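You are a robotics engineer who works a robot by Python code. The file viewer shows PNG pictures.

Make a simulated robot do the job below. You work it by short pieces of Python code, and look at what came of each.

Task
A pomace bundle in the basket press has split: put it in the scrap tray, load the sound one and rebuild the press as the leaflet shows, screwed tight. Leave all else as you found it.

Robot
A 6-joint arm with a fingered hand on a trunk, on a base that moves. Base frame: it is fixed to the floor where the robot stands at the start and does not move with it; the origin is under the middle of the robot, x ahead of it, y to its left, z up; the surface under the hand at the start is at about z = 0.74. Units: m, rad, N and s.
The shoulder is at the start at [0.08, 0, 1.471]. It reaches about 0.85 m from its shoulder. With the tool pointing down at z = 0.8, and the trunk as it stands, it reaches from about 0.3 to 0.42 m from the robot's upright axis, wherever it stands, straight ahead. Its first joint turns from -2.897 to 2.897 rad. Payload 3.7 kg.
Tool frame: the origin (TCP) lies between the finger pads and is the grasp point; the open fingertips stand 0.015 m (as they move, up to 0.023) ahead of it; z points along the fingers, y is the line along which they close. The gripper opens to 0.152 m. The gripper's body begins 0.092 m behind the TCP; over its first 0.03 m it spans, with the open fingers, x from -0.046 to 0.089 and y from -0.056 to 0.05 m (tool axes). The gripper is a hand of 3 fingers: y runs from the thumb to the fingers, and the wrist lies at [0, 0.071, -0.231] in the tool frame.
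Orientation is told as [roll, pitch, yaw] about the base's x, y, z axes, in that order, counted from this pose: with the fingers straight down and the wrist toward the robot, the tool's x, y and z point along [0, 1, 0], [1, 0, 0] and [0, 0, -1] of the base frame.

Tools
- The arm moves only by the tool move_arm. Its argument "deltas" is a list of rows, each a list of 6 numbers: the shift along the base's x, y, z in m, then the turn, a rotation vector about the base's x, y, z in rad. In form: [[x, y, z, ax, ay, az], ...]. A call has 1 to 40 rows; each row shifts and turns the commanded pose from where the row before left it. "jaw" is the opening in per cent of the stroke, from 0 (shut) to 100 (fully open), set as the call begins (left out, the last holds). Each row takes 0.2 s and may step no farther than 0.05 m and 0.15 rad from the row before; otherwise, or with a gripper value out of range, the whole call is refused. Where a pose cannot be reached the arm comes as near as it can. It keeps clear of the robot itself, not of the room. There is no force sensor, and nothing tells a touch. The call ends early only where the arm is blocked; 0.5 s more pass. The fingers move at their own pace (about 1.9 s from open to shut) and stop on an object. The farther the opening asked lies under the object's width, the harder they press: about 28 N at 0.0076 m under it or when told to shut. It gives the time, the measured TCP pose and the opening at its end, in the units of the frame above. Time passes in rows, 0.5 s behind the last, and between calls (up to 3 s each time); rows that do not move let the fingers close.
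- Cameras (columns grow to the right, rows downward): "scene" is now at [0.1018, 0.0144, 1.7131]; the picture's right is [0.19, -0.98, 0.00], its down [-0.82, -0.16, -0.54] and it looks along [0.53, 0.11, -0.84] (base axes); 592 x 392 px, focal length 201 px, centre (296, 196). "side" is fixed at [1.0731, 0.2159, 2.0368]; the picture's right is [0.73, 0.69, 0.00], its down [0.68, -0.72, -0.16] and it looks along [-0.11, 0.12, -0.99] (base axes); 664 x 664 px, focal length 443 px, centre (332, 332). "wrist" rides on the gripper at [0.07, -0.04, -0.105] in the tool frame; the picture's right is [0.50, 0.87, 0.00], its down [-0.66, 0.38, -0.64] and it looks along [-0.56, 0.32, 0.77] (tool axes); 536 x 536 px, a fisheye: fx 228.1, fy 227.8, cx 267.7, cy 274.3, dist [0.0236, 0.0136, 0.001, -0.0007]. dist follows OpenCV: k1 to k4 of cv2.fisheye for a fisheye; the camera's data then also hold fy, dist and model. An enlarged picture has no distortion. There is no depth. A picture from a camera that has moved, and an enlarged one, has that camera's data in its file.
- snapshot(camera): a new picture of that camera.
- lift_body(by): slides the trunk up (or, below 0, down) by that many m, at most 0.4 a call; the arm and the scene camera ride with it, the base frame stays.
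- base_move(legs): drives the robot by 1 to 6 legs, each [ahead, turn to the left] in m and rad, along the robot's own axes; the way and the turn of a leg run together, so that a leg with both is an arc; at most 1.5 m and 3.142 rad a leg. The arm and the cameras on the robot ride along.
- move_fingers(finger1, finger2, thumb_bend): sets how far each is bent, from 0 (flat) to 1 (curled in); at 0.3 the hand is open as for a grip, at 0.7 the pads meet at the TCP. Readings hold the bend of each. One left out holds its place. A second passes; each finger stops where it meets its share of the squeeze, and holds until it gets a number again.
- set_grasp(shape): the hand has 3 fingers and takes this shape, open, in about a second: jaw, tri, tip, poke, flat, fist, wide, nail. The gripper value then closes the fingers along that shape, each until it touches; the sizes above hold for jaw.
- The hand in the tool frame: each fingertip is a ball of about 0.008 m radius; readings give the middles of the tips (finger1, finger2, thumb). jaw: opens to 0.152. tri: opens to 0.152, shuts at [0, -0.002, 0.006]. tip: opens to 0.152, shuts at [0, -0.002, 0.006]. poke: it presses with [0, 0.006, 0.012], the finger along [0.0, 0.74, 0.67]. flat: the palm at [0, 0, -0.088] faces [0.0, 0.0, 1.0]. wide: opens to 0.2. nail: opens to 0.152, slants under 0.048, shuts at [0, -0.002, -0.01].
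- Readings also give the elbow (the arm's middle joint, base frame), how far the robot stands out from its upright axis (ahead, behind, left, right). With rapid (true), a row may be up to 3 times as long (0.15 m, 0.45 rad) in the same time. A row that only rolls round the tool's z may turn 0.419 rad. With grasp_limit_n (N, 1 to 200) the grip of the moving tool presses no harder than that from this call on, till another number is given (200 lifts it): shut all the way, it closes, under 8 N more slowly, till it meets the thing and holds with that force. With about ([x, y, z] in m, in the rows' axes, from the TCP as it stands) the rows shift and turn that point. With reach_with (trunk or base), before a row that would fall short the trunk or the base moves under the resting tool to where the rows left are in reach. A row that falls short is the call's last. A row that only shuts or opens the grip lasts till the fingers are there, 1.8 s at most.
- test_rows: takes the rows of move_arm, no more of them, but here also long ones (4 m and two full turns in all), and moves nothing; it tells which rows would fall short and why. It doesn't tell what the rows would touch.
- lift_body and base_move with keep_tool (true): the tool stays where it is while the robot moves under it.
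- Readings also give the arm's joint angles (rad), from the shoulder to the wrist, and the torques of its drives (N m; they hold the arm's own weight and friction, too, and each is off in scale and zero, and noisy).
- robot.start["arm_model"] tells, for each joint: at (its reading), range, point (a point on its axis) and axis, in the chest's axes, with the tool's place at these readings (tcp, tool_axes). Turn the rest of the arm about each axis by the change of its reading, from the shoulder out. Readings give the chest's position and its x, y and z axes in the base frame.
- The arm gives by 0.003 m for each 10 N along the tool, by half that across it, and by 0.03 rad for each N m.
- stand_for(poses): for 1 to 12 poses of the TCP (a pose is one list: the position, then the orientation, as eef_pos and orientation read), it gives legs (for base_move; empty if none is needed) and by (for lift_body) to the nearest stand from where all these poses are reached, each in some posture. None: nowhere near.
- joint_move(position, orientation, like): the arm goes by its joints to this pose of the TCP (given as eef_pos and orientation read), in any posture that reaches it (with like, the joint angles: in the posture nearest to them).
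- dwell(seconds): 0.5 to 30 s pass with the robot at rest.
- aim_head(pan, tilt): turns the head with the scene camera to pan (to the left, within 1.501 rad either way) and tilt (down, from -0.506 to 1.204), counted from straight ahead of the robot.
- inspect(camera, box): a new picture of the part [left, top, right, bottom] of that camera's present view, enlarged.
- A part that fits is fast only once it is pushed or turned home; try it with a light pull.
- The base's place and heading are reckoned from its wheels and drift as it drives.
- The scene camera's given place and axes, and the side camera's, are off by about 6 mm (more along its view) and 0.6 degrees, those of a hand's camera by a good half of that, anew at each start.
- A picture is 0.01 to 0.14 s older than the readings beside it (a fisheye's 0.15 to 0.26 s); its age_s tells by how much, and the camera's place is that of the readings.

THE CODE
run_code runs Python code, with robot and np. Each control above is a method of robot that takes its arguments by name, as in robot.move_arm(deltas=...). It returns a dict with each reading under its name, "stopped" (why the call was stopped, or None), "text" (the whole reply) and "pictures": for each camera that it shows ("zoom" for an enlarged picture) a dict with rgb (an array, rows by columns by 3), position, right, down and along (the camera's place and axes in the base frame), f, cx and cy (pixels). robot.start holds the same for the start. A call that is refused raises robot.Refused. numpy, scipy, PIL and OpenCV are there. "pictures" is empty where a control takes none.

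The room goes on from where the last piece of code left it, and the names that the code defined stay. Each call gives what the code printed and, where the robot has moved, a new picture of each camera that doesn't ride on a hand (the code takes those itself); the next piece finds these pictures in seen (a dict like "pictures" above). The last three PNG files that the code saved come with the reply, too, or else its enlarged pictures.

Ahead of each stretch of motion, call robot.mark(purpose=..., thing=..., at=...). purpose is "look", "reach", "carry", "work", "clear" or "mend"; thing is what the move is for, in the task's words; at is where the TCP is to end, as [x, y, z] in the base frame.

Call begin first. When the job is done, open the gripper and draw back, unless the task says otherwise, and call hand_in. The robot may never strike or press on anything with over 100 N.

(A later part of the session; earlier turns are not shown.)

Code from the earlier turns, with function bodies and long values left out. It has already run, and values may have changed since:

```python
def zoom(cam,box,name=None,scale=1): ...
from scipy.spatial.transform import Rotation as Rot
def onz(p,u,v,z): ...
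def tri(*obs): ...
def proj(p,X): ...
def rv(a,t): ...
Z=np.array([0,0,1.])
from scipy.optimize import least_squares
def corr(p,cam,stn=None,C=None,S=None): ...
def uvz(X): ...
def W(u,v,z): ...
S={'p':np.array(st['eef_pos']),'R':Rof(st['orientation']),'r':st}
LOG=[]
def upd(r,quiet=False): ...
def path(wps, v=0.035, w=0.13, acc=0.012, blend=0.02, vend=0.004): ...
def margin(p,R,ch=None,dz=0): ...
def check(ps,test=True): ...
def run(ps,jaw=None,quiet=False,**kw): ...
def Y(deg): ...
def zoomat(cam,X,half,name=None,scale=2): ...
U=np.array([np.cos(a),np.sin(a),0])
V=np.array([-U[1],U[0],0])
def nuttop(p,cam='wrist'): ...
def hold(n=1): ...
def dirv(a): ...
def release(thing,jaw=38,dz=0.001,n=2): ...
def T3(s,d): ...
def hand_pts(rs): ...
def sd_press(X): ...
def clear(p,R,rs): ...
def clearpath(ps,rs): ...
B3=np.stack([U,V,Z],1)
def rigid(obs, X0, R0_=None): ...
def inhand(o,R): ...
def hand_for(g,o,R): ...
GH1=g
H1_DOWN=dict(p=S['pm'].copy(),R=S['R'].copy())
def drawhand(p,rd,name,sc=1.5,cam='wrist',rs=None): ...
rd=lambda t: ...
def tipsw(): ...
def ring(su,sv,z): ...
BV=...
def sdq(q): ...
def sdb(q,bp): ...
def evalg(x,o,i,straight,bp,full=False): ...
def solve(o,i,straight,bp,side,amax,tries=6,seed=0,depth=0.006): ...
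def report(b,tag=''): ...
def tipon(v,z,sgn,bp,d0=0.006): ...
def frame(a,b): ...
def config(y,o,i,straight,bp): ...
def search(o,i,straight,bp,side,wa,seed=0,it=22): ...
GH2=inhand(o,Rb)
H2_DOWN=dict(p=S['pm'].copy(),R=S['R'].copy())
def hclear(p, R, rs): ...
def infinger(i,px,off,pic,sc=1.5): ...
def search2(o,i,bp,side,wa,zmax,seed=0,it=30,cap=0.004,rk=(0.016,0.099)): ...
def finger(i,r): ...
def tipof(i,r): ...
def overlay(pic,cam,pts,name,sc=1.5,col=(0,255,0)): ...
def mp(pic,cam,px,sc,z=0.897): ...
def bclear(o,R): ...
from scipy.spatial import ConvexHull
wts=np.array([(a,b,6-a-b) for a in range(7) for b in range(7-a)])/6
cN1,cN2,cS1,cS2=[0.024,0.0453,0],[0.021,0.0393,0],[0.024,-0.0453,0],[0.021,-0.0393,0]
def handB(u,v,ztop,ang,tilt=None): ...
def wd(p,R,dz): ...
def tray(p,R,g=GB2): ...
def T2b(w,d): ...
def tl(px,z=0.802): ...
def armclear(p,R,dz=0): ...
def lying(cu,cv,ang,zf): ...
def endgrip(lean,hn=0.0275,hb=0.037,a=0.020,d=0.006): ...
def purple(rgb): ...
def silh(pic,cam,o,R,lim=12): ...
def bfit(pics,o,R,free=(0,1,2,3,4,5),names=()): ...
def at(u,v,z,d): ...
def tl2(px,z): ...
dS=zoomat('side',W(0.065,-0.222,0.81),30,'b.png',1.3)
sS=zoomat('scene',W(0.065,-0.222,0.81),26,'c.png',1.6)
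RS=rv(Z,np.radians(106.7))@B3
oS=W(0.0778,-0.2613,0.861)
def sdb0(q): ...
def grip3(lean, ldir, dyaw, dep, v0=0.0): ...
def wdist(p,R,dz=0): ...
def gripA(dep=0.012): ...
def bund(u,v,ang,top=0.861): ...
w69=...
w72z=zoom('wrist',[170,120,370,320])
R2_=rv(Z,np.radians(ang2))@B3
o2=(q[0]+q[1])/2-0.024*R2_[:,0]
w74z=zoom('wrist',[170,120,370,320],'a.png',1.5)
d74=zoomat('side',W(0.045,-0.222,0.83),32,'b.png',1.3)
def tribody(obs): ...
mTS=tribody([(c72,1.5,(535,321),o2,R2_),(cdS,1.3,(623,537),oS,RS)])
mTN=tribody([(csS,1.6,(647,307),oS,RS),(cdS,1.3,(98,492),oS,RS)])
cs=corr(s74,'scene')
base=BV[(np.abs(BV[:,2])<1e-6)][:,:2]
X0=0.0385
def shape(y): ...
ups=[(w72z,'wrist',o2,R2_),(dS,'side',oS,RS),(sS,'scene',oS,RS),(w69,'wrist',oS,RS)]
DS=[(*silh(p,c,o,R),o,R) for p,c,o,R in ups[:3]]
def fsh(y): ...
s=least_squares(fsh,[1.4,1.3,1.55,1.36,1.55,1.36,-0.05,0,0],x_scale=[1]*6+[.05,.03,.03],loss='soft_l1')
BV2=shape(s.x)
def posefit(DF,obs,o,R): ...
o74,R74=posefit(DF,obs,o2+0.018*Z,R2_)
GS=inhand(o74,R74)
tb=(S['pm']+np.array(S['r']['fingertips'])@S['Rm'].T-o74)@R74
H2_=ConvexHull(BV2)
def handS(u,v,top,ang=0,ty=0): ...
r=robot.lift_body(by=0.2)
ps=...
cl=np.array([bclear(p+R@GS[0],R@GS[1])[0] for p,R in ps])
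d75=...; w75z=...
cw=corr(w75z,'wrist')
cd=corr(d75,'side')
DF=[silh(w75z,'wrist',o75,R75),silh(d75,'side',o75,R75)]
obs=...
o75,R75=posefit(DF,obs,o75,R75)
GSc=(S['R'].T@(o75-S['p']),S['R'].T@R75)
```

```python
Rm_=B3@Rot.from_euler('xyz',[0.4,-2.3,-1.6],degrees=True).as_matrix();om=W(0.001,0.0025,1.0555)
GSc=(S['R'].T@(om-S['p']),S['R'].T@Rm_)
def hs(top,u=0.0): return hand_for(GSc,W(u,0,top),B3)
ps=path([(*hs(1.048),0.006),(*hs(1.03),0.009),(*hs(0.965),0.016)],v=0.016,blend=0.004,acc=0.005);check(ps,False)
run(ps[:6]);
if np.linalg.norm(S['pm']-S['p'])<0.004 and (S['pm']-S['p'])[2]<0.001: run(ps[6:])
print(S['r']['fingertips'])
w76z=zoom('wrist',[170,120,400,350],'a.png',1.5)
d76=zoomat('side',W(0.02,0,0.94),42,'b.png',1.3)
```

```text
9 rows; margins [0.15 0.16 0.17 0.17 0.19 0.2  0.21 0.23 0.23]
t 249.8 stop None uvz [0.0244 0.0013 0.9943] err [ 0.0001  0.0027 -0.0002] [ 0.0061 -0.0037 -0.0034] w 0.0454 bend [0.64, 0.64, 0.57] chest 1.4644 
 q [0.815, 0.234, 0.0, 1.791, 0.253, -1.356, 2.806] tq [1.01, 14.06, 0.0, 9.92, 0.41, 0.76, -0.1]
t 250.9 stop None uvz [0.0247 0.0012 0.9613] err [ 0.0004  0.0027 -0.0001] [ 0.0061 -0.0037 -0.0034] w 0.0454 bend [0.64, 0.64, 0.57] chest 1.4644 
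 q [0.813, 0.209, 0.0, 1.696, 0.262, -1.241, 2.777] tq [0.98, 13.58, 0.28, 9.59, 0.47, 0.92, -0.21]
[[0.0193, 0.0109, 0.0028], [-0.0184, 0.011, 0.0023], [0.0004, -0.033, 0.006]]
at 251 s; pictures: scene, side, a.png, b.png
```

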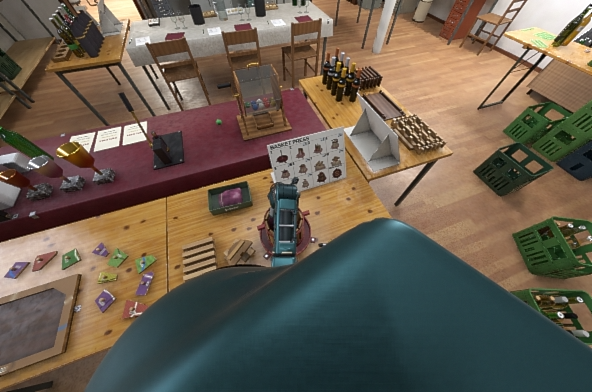

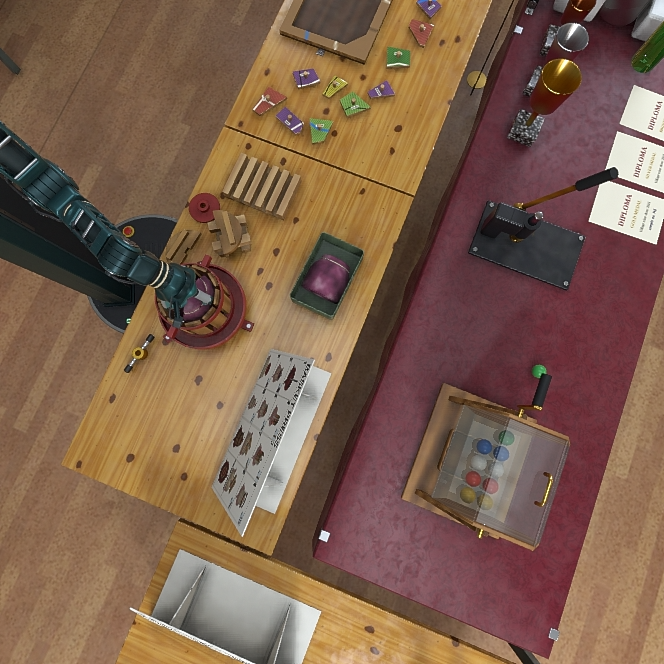

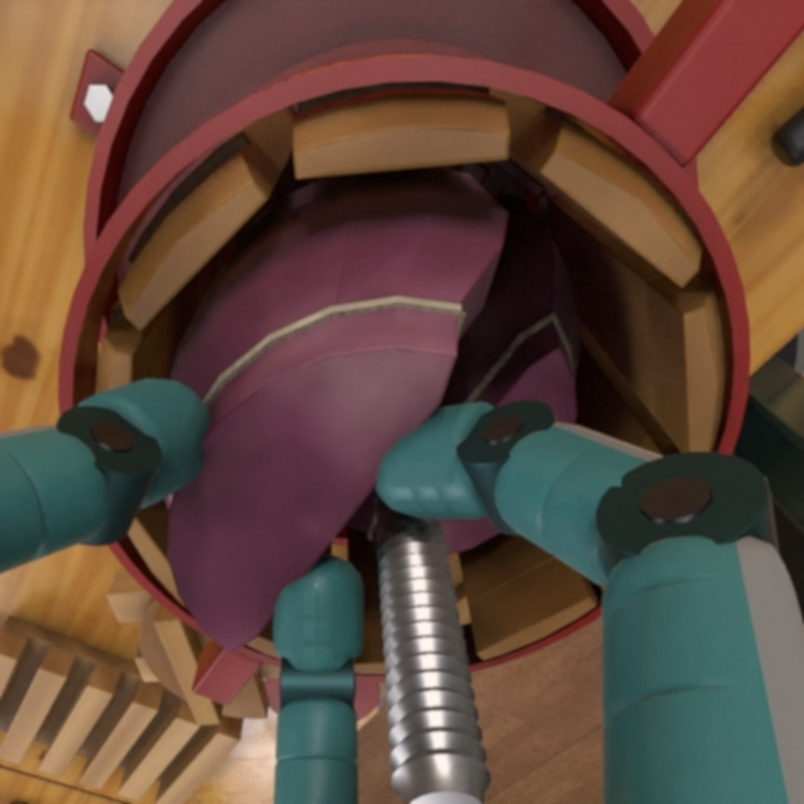

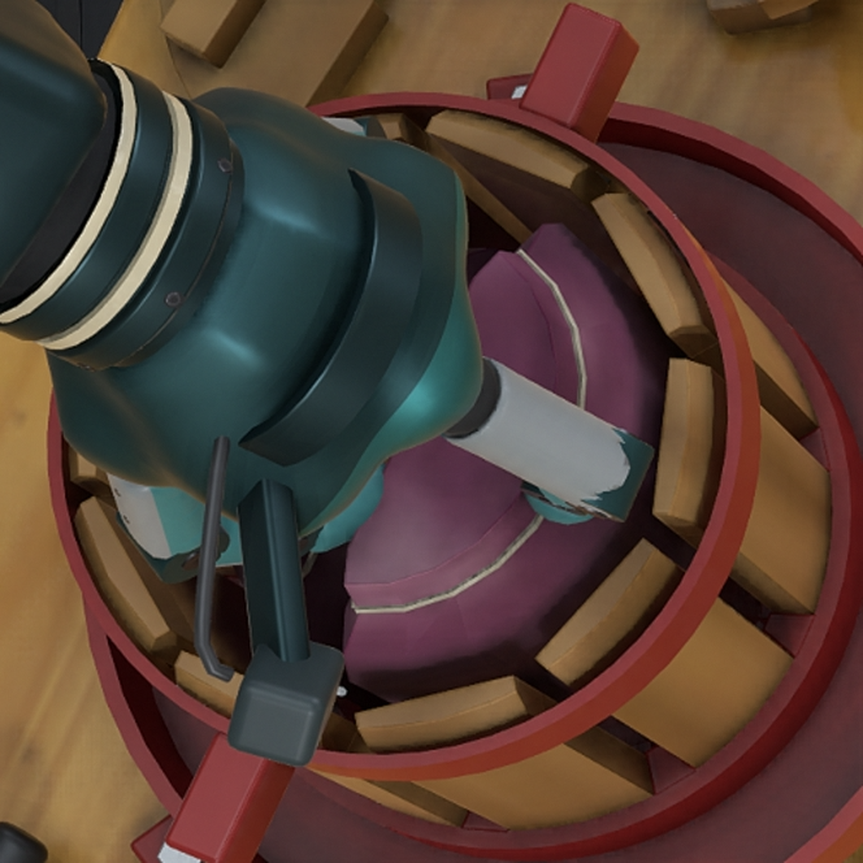

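```python
pz=S['p'].copy();pz[2]=0.9322;pz=pz-0.001*V
print((S['Rm'].T@(W(0,0,1.019)-(pz+S['pm']-S['p']))).round(4))
run(path([(pz+0.008*Z,S['R'],0.01),(pz,S['R'],0.004)],v=0.012,blend=0.002,vend=0.002,acc=0.004))
w77z=zoom('wrist',[170,120,400,350],'a.png',1.5)
release('sound pomace bundle',jaw=34,dz=0.0005,n=2)
print(S['r']['fingertips'],uvz(S['pm']))
w78z=zoom('wrist',[170,120,400,350],'b.png',1.5)
d78=zoomat('side',W(0.02,0,0.92),42,'c.png',1.3)
```

```text
[-0.0012  0.0234 -0.0872]
t 252.6 stop None uvz [ 0.0228 -0.0013  0.9324] err [-0.0007  0.0006  0.0002] [ 0.0061 -0.0037 -0.0034] w 0.0454 bend [0.64, 0.64, 0.57] chest 1.4644 
 q [0.82, 0.197, 0.0, 1.602, 0.278, -1.14, 2.74] tq [0.47, 14.44, -0.36, 8.87, 0.45, 0.86, -0.13]
[[0.029, 0.0151, 0.0053], [-0.0294, 0.0167, 0.0066], [0.0004, -0.0342, 0.0054]] [ 0.0245 -0.0012  0.9318]
at 254 s; pictures: scene, side, a.png, b.png, c.png
```

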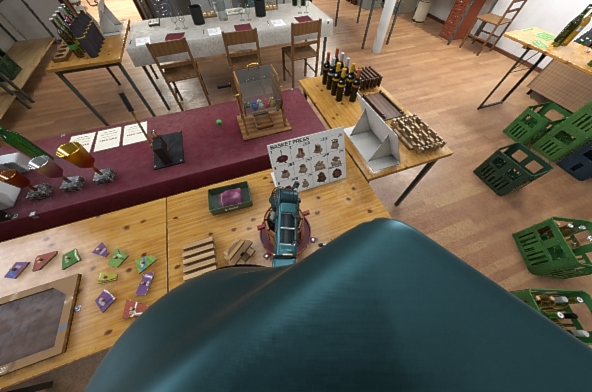

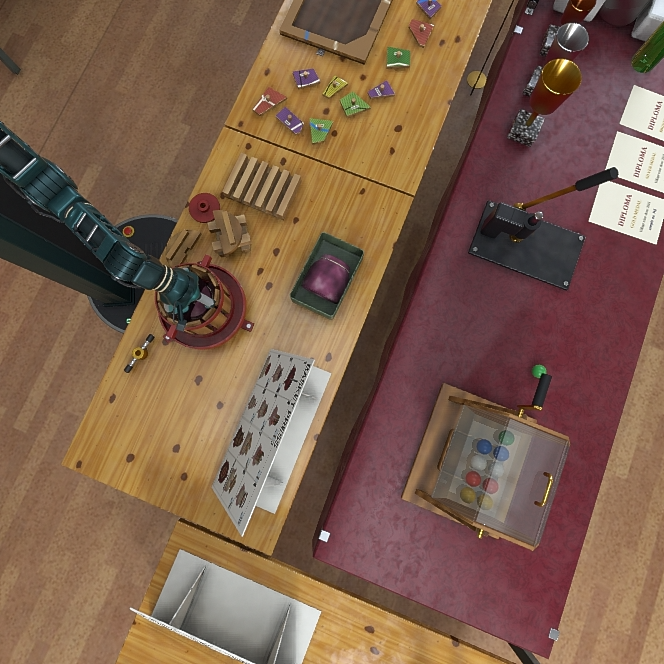

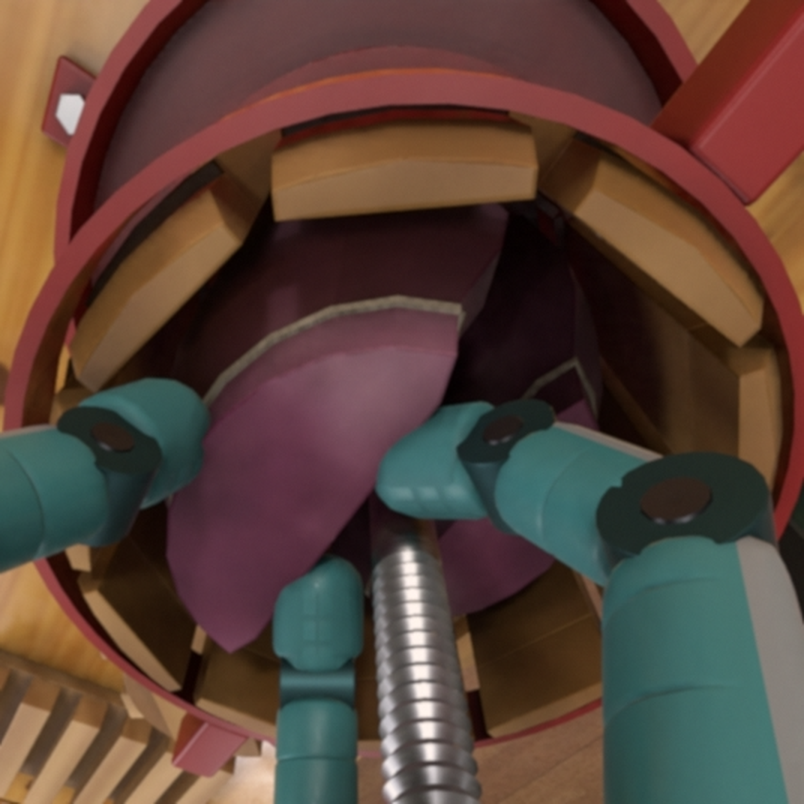

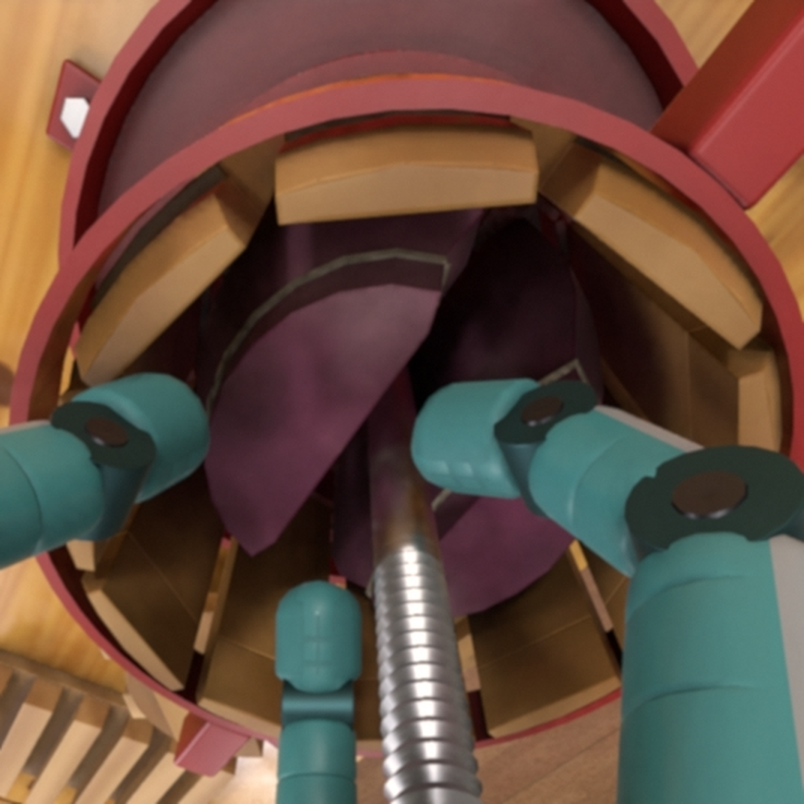

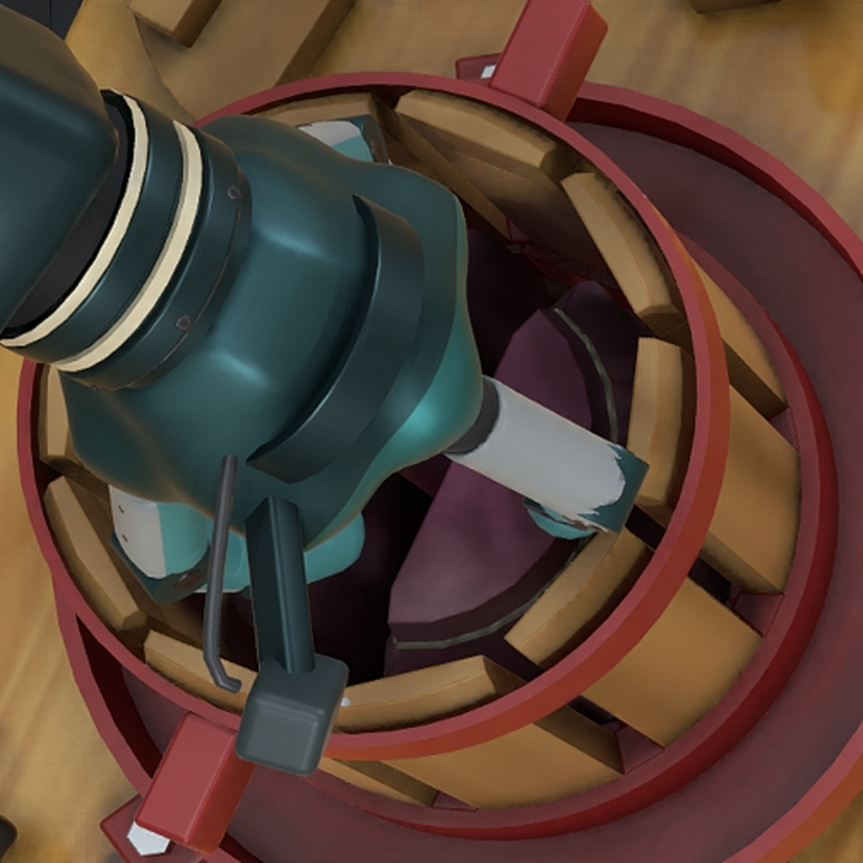

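```python
cw=corr(w78z,'wrist');cd=corr(d78,'side')
for w_,d_ in [((443,292),(389,622)),((253,555),(540,309))]:
    X,e=tri((cw,w_[0]/1.5,w_[1]/1.5),(cd,d_[0]/1.3,d_[1]/1.3));print(uvz(X),e)
def desc(P):
    p,R=P[0],P[1];Rq=B3.T@R;zt=-Rq[:,2];return uvz(p),'yaw %.1f'%np.degrees(np.arctan2(Rq[1,1],Rq[0,1])),'up',zt.round(3)
for n in 'H1_AT H1_DOWN H2_AT H2_DOWN B1_AT B1_DOWN B2_AT B2_DOWN B3_AT B3_DOWN B4_AT B4_DOWN DISC_AT DISC_DOWN NUT_FREE NUT_DOWN'.split():
    v_=globals()[n]
    try: print(n,len(v_),desc(v_),[x for x in v_[2:]])
    except Exception as e: print(n,v_)
print(GH1,GH2)
dB1=zoomat('side',W(-0.07,0.2,0.77),50,'a.png',1.3);sB1=zoomat('scene',W(-0.07,0.2,0.77),24,'b.png',1.6)
```

```text
[ 0.0196 -0.0461  0.8902] [0.0003, 0.0003]
[0.0235 0.0435 0.8966] [0.0005, 0.0005]
H1_AT {'p': array([0.6448, 0.1684, 0.9287]), 'R': array([[ 0.3702, -0.9256, -0.0785],
       [-0.9289, -0.3693, -0.027 ],
       [-0.004 ,  0.0829, -0.9965]]), 'tips': [[0.0078, 0.0029, 0.0036], [-0.0081, 0.0056, 0.0018], [0.0003, -0.0229, 0.0072]]}
H1_DOWN {'p': array([0.5114, 0.3636, 0.8203]), 'R': array([[ 0.8563, -0.5165,  0.    ],
       [-0.5165, -0.8563, -0.    ],
       [ 0.    ,  0.    , -1.    ]])}
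H2_AT {'p': array([0.5877, 0.147 , 0.9291]), 'R': array([[ 0.9781, -0.1928,  0.0787],
       [-0.1958, -0.9801,  0.0323],
       [ 0.0709, -0.047 , -0.9964]]), 'tips': [[0.0074, 0.0046, 0.0028], [-0.0194, 0.0116, 0.0061], [0.0002, -0.0078, 0.0036]]}
H2_DOWN {'p': array([0.4269, 0.2376, 0.7724]), 'R': array([[ 0.9586, -0.2776,  0.0629],
       [-0.2786, -0.9604,  0.0074],
       [ 0.0584, -0.0246, -0.998 ]])}
B1_AT {'p': array([0.6395, 0.165 , 0.9732]), 'tips': [[0.0233, 0.0132, 0.0063], [-0.02, 0.0131, 0.0057], [0.0001, -0.0272, 0.0067]]}
B1_DOWN {'p': array([0.5241, 0.3874, 0.7639]), 'R': array([[ 0.8377, -0.5461,  0.    ],
       [-0.5461, -0.8377, -0.    ],
       [ 0.    ,  0.    , -1.    ]])}
B2_AT {'p': array([0.5951, 0.1489, 0.9745]), 'tips': [[0.0119, 0.0069, 0.0029], [-0.0265, 0.014, 0.0061], [0.0, -0.0153, 0.0038]]}
B2_DOWN {'p': array([0.4985, 0.3488, 0.7642]), 'R': array([[ 0.8918,  0.4524,  0.    ],
       [ 0.4524, -0.8918,  0.    ],
       [ 0.    ,  0.    , -1.    ]])}
B3_AT {'p': array([0.6255, 0.1353, 0.9504]), 'tips': [[0.0237, 0.0144, 0.0063], [-0.0142, 0.0091, 0.0039], [-0.0001, -0.0193, 0.0033]]}
B3_DOWN {'p': array([0.5289, 0.3573, 0.7897]), 'R': array([[ 0.9985, -0.0541,  0.    ],
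       [-0.0541, -0.9985, -0.    ],
       [ 0.    ,  0.    , -1.    ]])}
B4_AT {'p': array([0.5804, 0.1845, 0.9527]), 'tips': [[0.0235, 0.0132, 0.0056], [-0.0145, 0.0095, 0.0047], [-0.0003, -0.0192, 0.0037]]}
B4_DOWN {'p': array([0.4642, 0.3682, 0.7919]), 'R': array([[ 0.996 , -0.0889,  0.    ],
       [-0.0889, -0.996 , -0.    ],
       [ 0.    ,  0.    , -1.    ]])}
DISC_AT {'p': array([0.617 , 0.1579, 0.9998]), 'R': array([[ 0.6636, -0.7481, -0.0054],
       [-0.7481, -0.6636,  0.0046],
       [-0.007 ,  0.001 , -1.    ]]), 'tips': [[0.0188, 0.0111, 0.0066], [-0.0218, 0.0121, 0.0055], [-0.0006, -0.0218, 0.0063]]}
DISC_DOWN {'p': array([0.382 , 0.3752, 0.768 ]), 'R': array([[ 1.    , -0.0017,  0.    ],
       [-0.0017, -1.    , -0.    ],
       [ 0.    ,  0.    , -1.    ]])}
NUT_FREE {'p': array([0.6175, 0.1574, 1.0466]), 'R': array([[ 0.9694, -0.2457, -0.0014],
       [-0.2457, -0.9694,  0.0024],
       [-0.002 , -0.002 , -1.    ]]), 'tips': [[0.016, 0.0096, 0.0064], [-0.02, 0.0116, 0.0044], [0.0003, -0.0215, 0.0054]]}
NUT_DOWN {'p': array([ 0.5747, -0.0694,  0.7699]), 'R': array([[ 0.1201, -0.9928,  0.    ],
       [-0.9928, -0.1201,  0.    ],
       [ 0.    ,  0.    , -1.    ]])}
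(array([0.0006, 0.0254, 0.0118]), array([[-0.0102, -0.9998,  0.0189],
       [-0.9997,  0.0098, -0.0219],
       [ 0.0217, -0.0191, -0.9996]])) (array([ 0.0265, -0.0143,  0.0126]), array([[ 0.8636, -0.5008,  0.0584],
       [-0.5002, -0.8656, -0.0246],
       [ 0.0629, -0.0079, -0.998 ]]))
at 254 s; pictures: a.png, b.png
```

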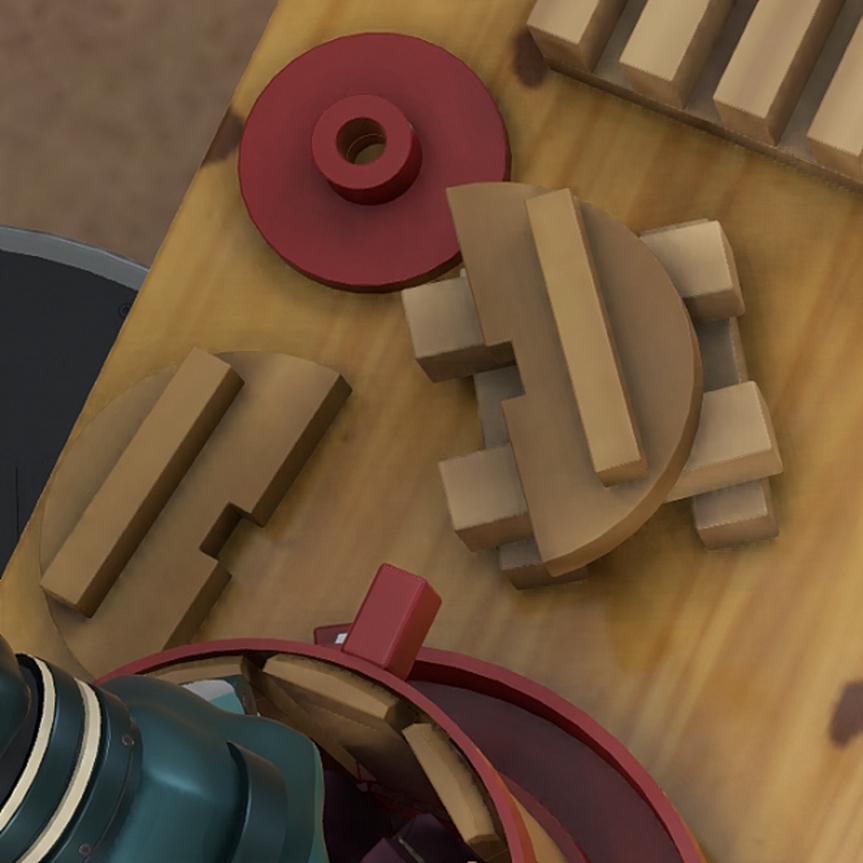

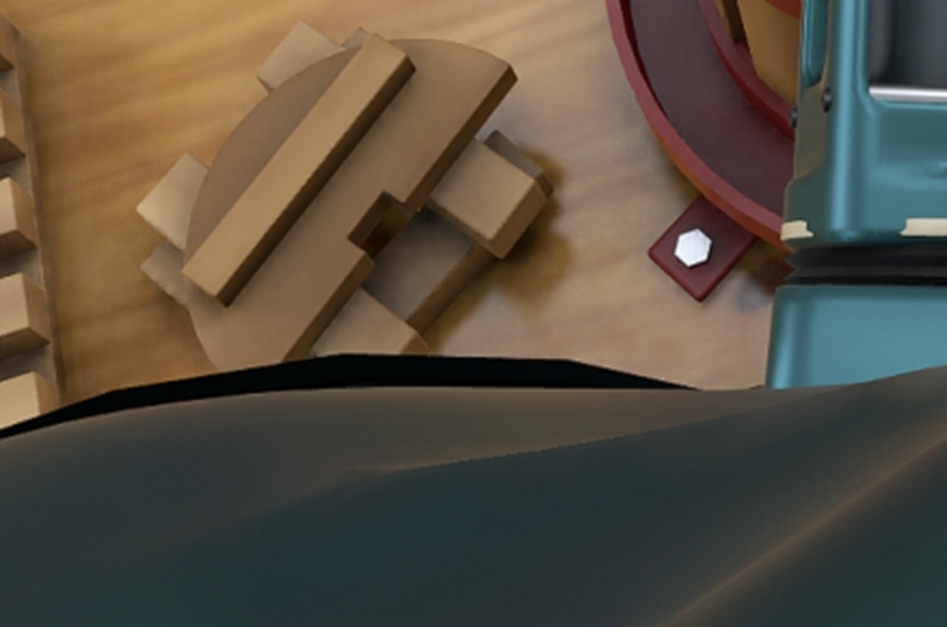

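```python
cd=corr(dB1,'side');cs=corr(sB1,'scene')
def planar(pairs,z):
    A=np.array([m[:2] for m,q in pairs],float);Bq=np.array([q[:2] for m,q in pairs]);a=A-A.mean(0);b=Bq-Bq.mean(0)
    th=np.arctan2((a[:,0]*b[:,1]-a[:,1]*b[:,0]).sum(),(a*b).sum());Rm=np.array([[np.cos(th),-np.sin(th)],[np.sin(th),np.cos(th)]]);t=Bq.mean(0)-Rm@A.mean(0)
    print('origin',t.round(4),'angle %.1f'%np.degrees(th),'res mm',(((Bq-t)@Rm-A)*1000).round(1).tolist());return W(t[0],t[1],z),rv(Z,th)@B3
sp_=lambda px,z:uvz(onz(cd,px[0]/1.3,px[1]/1.3,z))
sc_=lambda px,z:uvz(onz(cs,px[0]/1.6,px[1]/1.6,z))
oN,RN=planar([((-0.044,0.05),sp_((193,347),0.7753)),((-0.0285,0.05),sp_((233,366),0.7753)),((-0.044,-0.05),sp_((41,588),0.7753)),((-0.0285,-0.05),sp_((82,608),0.7753)),((-0.001,0.069),sp_((340,368),0.76)),((-0.01,0.01),sp_((233,503),0.76)),((-0.01,-0.01),sp_((200,550),0.76)),((-0.001,0.01),sp_((252,513),0.76)),((-0.001,-0.01),sp_((220,561),0.76))],0.76)
oF,RF=planar([((0.0285,0.05),sp_((526,200),0.8233)),((0.044,0.05),sp_((569,188),0.8233)),((0.0285,-0.05),sp_((595,474),0.8233)),((0.044,-0.05),sp_((639,461),0.8233)),((0.001,0.069),sp_((446,187),0.808)),((0.001,-0.069),sp_((543,566),0.808))],0.808)
planar([((0.0285,0.05),sc_((216,297),0.8233)),((0.044,0.05),sc_((182,271),0.8233)),((0.0285,-0.05),sc_((407,56),0.8233)),((0.044,-0.05),sc_((374,34),0.8233)),((0.001,-0.069),sc_((511,64),0.808))],0.808)
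print(uvz(H2_DOWN['p']+H2_DOWN['R']@GH2[0]),uvz(H1_DOWN['p']+H1_DOWN['R']@GH1[0]),uvz(H1_DOWN['p']))
print([(l['time_s'],uvz(np.array(l['eef_pos'])).tolist(),l['fingertips']) for l in LOG if 160<l['time_s']<174][-6:])
```

```text
origin [-0.1187  0.1416] angle -6.5 res mm [[0.3, -0.5], [0.7, 0.2], [-0.3, -0.3], [0.4, 0.3], [-0.6, 1.4], [1.0, -0.2], [-0.3, -0.4], [-0.2, -0.1], [-1.0, -0.5]]
origin [-0.0427  0.2161] angle 37.6 res mm [[0.2, 0.2], [-0.3, 0.4], [-0.3, -0.3], [-0.6, 0.1], [0.4, 1.0], [0.6, -1.6]]
origin [-0.0445  0.216 ] angle 38.1 res mm [[-0.0, -0.0], [0.2, -0.5], [-0.0, 0.5], [-0.3, 0.5], [0.2, -0.5]]
[-0.1159  0.1397  0.7617] [-0.0408  0.2145  0.8085] [-0.0209  0.2303  0.8203]
[(161.6, [-0.03378128977197222, -0.0012923239309247051, 0.9294], [[0.0236, 0.0121, 0.0059], [-0.0152, 0.0087, 0.0086], [0.0001, -0.0269, 0.0065]]), (164.1, [-0.06017840456604032, 0.0038225886341921554, 0.9849], [[0.0236, 0.0121, 0.0059], [-0.0067, 0.0044, 0.0093], [0.0001, -0.0269, 0.0065]]), (165.9, [-0.030824839985321668, 0.0009680752946578052, 0.9291], [[0.0236, 0.0121, 0.0059], [-0.0227, 0.0131, 0.0058], [-0.0004, -0.0256, 0.006]]), (167.8, [-0.030862138763579256, 0.0008752916692678978, 0.9291], [[0.0074, 0.0046, 0.0028], [-0.0194, 0.0116, 0.0061], [0.0002, -0.0078, 0.0036]]), (169.9, [-0.05958533067595148, 0.0031530639065719215, 0.9852], [[0.0074, 0.0046, 0.0028], [-0.0194, 0.0116, 0.0061], [-0.0002, -0.0067, 0.0043]]), (173.6, [-0.1462655152891573, 0.14491369171070015, 0.7724], [[0.0074, 0.0046, 0.0028], [-0.0202, 0.0107, 0.005], [0.0004, -0.0077, 0.0041]])]
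at 254 s; pictures: none, as the robot has not moved
```

```python
def onboard(o,R,x,y,z,yaw): return o+R@np.array([x,y,z]),R@B3.T@Y(yaw)
PN=onboard(oN,RN,-0.030,0.0005,0.0145,-120);print(desc(PN))
robot.mark(purpose='reach',thing='half board',at=list(map(float,PN[0])))
ps=path([(W(0.034,0,0.99),S['R'],0.025),(W(0.03,0.03,1.048),Y(-170)),(W(-0.05,0.115,1.02),Y(-150)),(W(-0.135,0.145,0.93),Y(-132)),(PN[0]+0.045*Z,PN[1]),(PN[0]+0.022*Z,PN[1],0.015)],v=0.042,blend=0.018);check(ps,False)
print(np.array([hclear(p,R,[0.033]*3).min(0)[:3] for p,R in ps]).round(3).T)
if min(hclear(p,R,[0.033]*3).min(0)[:3].min() for p,R in ps[1:])>0.003 and min(margin(*a)[1] for a in ps)>0.04:
    run(ps,jaw=27)
    w79z=zoom('wrist',[150,110,390,350],'a.png',1.5)
    d79=zoomat('side',W(0,0,0.9),42,'b.png',1.3);s79=zoomat('scene',W(0,0,0.9),24,'c.png',1.6)
```

```text
(array([-0.1484,  0.1455,  0.7745]), 'yaw -126.5', 'up', array([-0., -0.,  1.]))
16 rows; margins [0.25 0.22 0.21 0.22 0.25 0.31 0.36 0.41 0.42 0.45 0.52 0.67 0.79 0.85 0.89 0.91]
[[0.012 0.014 0.016 0.008 0.012 0.02  0.046 0.071 0.086 0.106 0.117 0.121 0.125 0.127 0.127 0.127]
 [0.011 0.027 0.049 0.077 0.102 0.094 0.084 0.071 0.056 0.057 0.061 0.055 0.056 0.051 0.051 0.051]
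 [0.02  0.034 0.055 0.082 0.107 0.098 0.089 0.074 0.056 0.057 0.06  0.052 0.052 0.045 0.045 0.045]]
t 257.5 stop None uvz [-0.1458  0.1455  0.7969] err [0.0024 0.001  0.0004] [ 0.0049  0.007  -0.0045] w 0.0406 bend [0.6, 0.59, 0.59] chest 1.4645 
 q [0.635, -0.216, 0.0, 1.545, 0.712, -1.096, 1.773] tq [0.27, 3.45, 0.03, 6.1, 0.72, 0.08, -0.2]
at 257 s; pictures: scene, side, a.png, b.png, c.png
```

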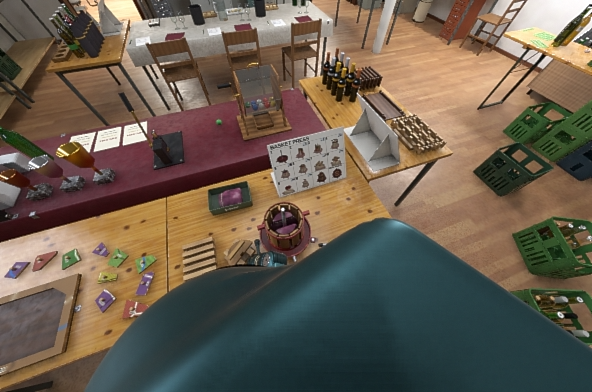

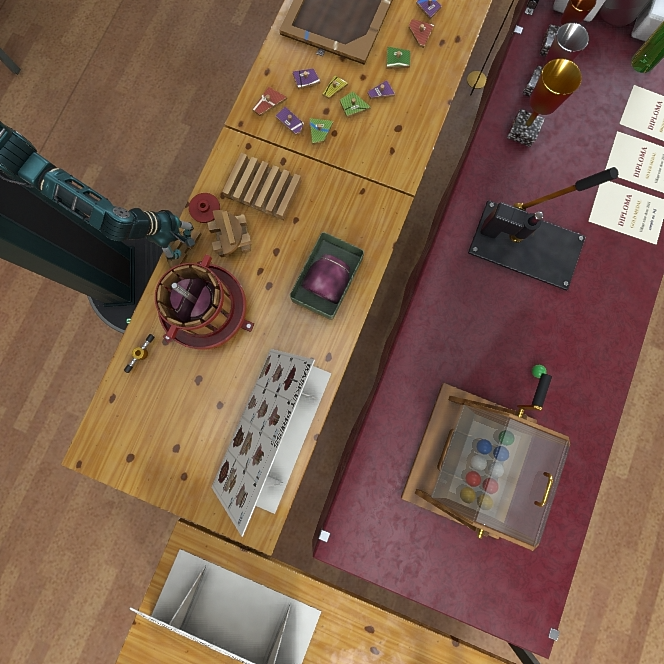

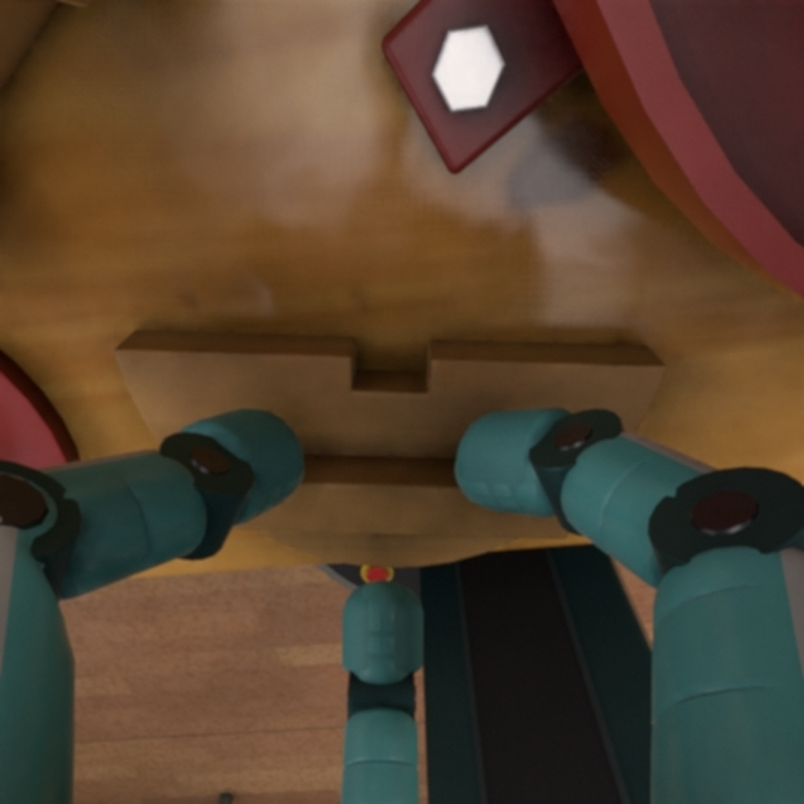

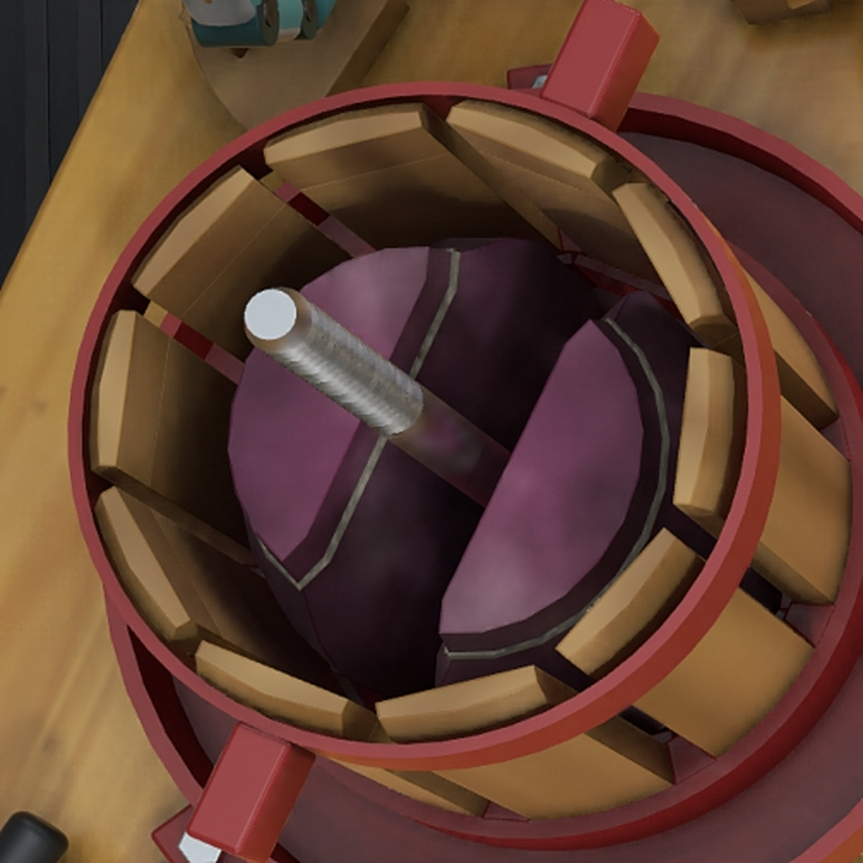

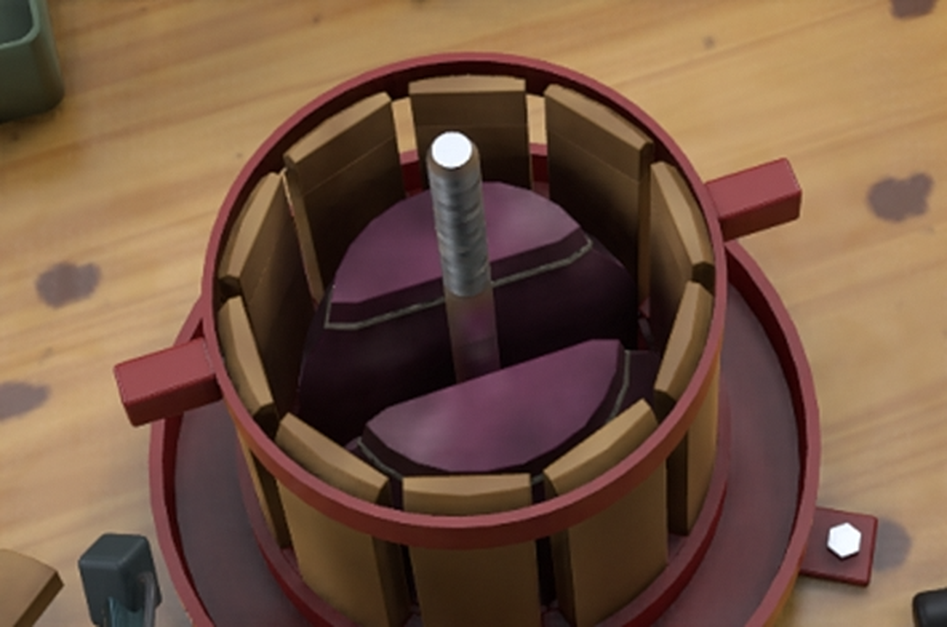

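```python
cd=corr(d79,'side');cs=corr(s79,'scene');cw=corr(w79z,'wrist')
for s_,d_ in [((583,228),(440,632)),((328,301),(591,319)),((619,339),(279,562)),((364,425),(430,247))]:
    X,e=tri((cs,s_[0]/1.6,s_[1]/1.6),(cd,d_[0]/1.3,d_[1]/1.3));print(uvz(X),e)
wp_=lambda px,z:uvz(onz(cw,px[0]/1.5,px[1]/1.5,z))
oN2,RN2=planar([((-0.001,0.069),wp_((116,349),0.76)),((-0.001,-0.069),wp_((666,365),0.76)),((-0.01,0.01),wp_((352,390),0.76)),((-0.01,-0.01),wp_((428,391),0.76))],0.76)
PN=onboard((oN+oN2)/2,RN,-0.030,0.0005,0.0140,-120);PNc=(PN[0]-0.0015*U-0.0005*V,PN[1])
run(path([(*PNc,0.01)],v=0.01,blend=0),jaw=24,quiet=True)
run(hold(3),jaw=0,grasp_limit_n=16);print(S['r']['fingertips']);print(tipsw())
w80z=zoom('wrist',[150,110,390,350],'a.png',1.5)
```

```text
[ 0.0218 -0.0473  0.8962] [0.0008, 0.0008]
[0.0243 0.0437 0.8974] [0.0004, 0.0004]
[-0.0235 -0.0453  0.8981] [0.0001, 0.0001]
[-0.0231  0.0455  0.8963] [0.0001, 0.0001]
origin [-0.1174  0.1415] angle -7.8 res mm [[-0.2, -1.1], [-0.2, 0.8], [0.0, -0.1], [0.4, 0.4]]
t 260.8 stop None uvz [-0.1477  0.1471  0.7726] err [ 0.0006  0.0026 -0.0014] [ 0.0055  0.0089 -0.0045] w 0.0126 bend [0.71, 0.62, 0.7] chest 1.4645 
 q [0.637, -0.188, 0.0, 1.426, 0.745, -1.028, 1.705] tq [1.14, 3.82, -0.03, 6.03, 0.5, -0.05, -0.17]
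[[0.0062, 0.0042, 0.0035], [-0.0215, 0.012, 0.0062], [0.0001, -0.0051, 0.0054]]
[[-0.1453  0.1401  0.769 ]
 [-0.1722  0.1505  0.7666]
 [-0.1446  0.1512  0.7672]]
at 261 s; pictures: scene, side, a.png
```

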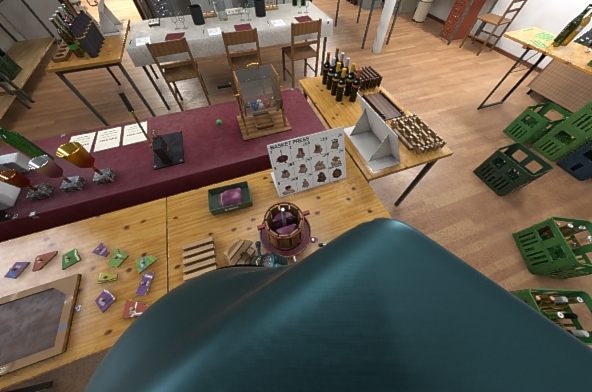

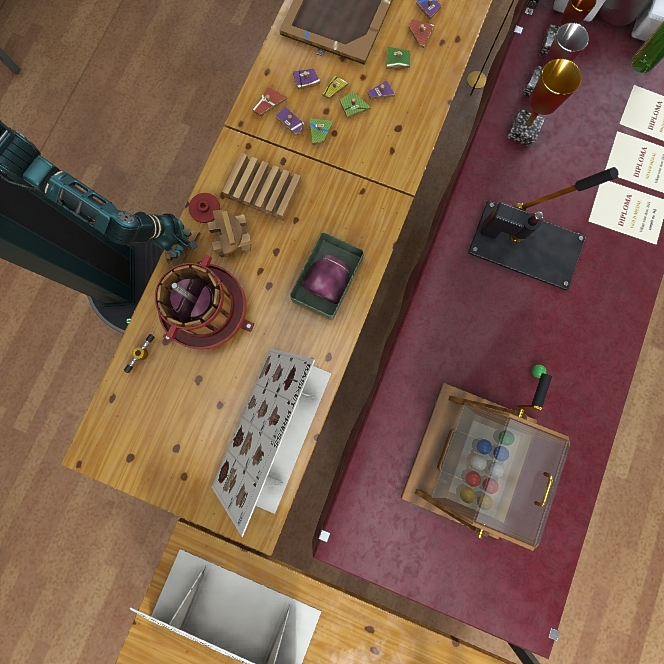

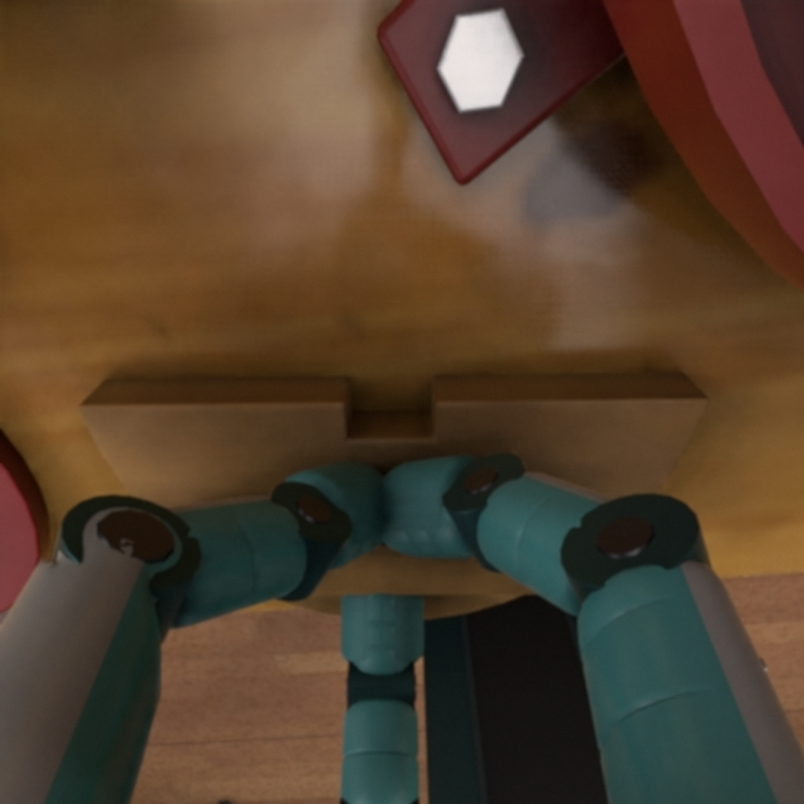

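```python
cw=corr(w80z,'wrist');wp_=lambda px,z:uvz(onz(cw,px[0]/1.5,px[1]/1.5,z))
oN3,RN3=planar([((-0.001,0.069),wp_((81,404),0.76)),((-0.001,-0.069),wp_((707,399),0.76)),((-0.01,0.01),wp_((347,437),0.76)),((-0.01,-0.01),wp_((433,436),0.76))],0.76)
GN=inhand(oN3,RN3)
def hb(g,u,v,top,tilt,ang=0):
    R=rv(V,np.radians(tilt))@rv(Z,np.radians(ang))@B3;s=np.sign(tilt) if tilt else 0
    c=np.array([0.035*s,0,-0.016]);return hand_for(g,W(u,v,top)+B3@c-R@c,R)
HN=hb(GN,-0.012,0,0.957,-4);print(desc(HN))
robot.mark(purpose='carry',thing='half board',at=list(map(float,hb(GN,0,0,0.915,-4)[0])))
ps=path([(PNc[0]+0.05*Z,PNc[1],0.022),(W(-0.14,0.125,0.95),PNc[1]),(W(-0.10,0.06,0.985),HN[1]),(HN[0]+0.006*Z-0.015*U,HN[1],0.025),(*HN,0.012)],v=0.036,blend=0.02,acc=0.008);check(ps,False)
th=np.radians(np.linspace(90,270,15));BP_=np.vstack([np.c_[0.069*np.cos(th),0.069*np.sin(th),np.full(15,z)] for z in (0,-0.016)]+[np.c_[np.where(np.abs(np.linspace(-.06,.06,13))<0.0099,-0.01,-0.001),np.linspace(-.06,.06,13),np.full(13,z)] for z in (0,-0.016)])
def boardclear(p,R,g,sgn=1): return sdq(np.array([uvz(x) for x in p+R@g[0]+(BP_*[sgn,1,1])@(R@g[1]).T]))[:,:3].min(0)
cl=np.array([boardclear(p,R,GN) for p,R in ps]);print(cl.min(0))
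if cl.min()>0.006:
    run(ps);print(S['r']['fingertips'])
    w81z=zoom('wrist',[140,110,400,370],'a.png',1.5)
    d81=zoomat('side',W(-0.02,0,0.94),42,'b.png',1.3);s81=zoomat('scene',W(-0.02,0,0.94),24,'c.png',1.6)
```

```text
origin [-0.1188  0.1416] angle -5.7 res mm [[-0.3, -0.7], [-0.3, 0.4], [0.2, -0.0], [0.4, 0.3]]
(array([-0.0434,  0.0026,  0.9699]), 'yaw -121.1', 'up', array([-0.063, -0.008,  0.998]))
15 rows; margins [0.94 0.9  0.84 0.76 0.65 0.54 0.42 0.31 0.21 0.16 0.15 0.15 0.16 0.17 0.19]
[0.0085 0.0102 0.0147]
t 264.3 stop None uvz [-0.0406  0.0037  0.9701] err [0.0022 0.002  0.0002] [ 0.0053  0.008  -0.0065] w 0.0116 bend [0.71, 0.62, 0.71] chest 1.4645 
 q [1.011, 0.18, 0.0, 1.763, 0.771, -1.817, 1.798] tq [0.72, 9.81, -0.09, 5.87, 0.77, 0.19, -0.23]
[[0.0057, 0.0046, 0.0032], [-0.0195, 0.0116, 0.0063], [0.0001, -0.0051, 0.0054]]
at 264 s; pictures: scene, side, a.png, b.png, c.png
```

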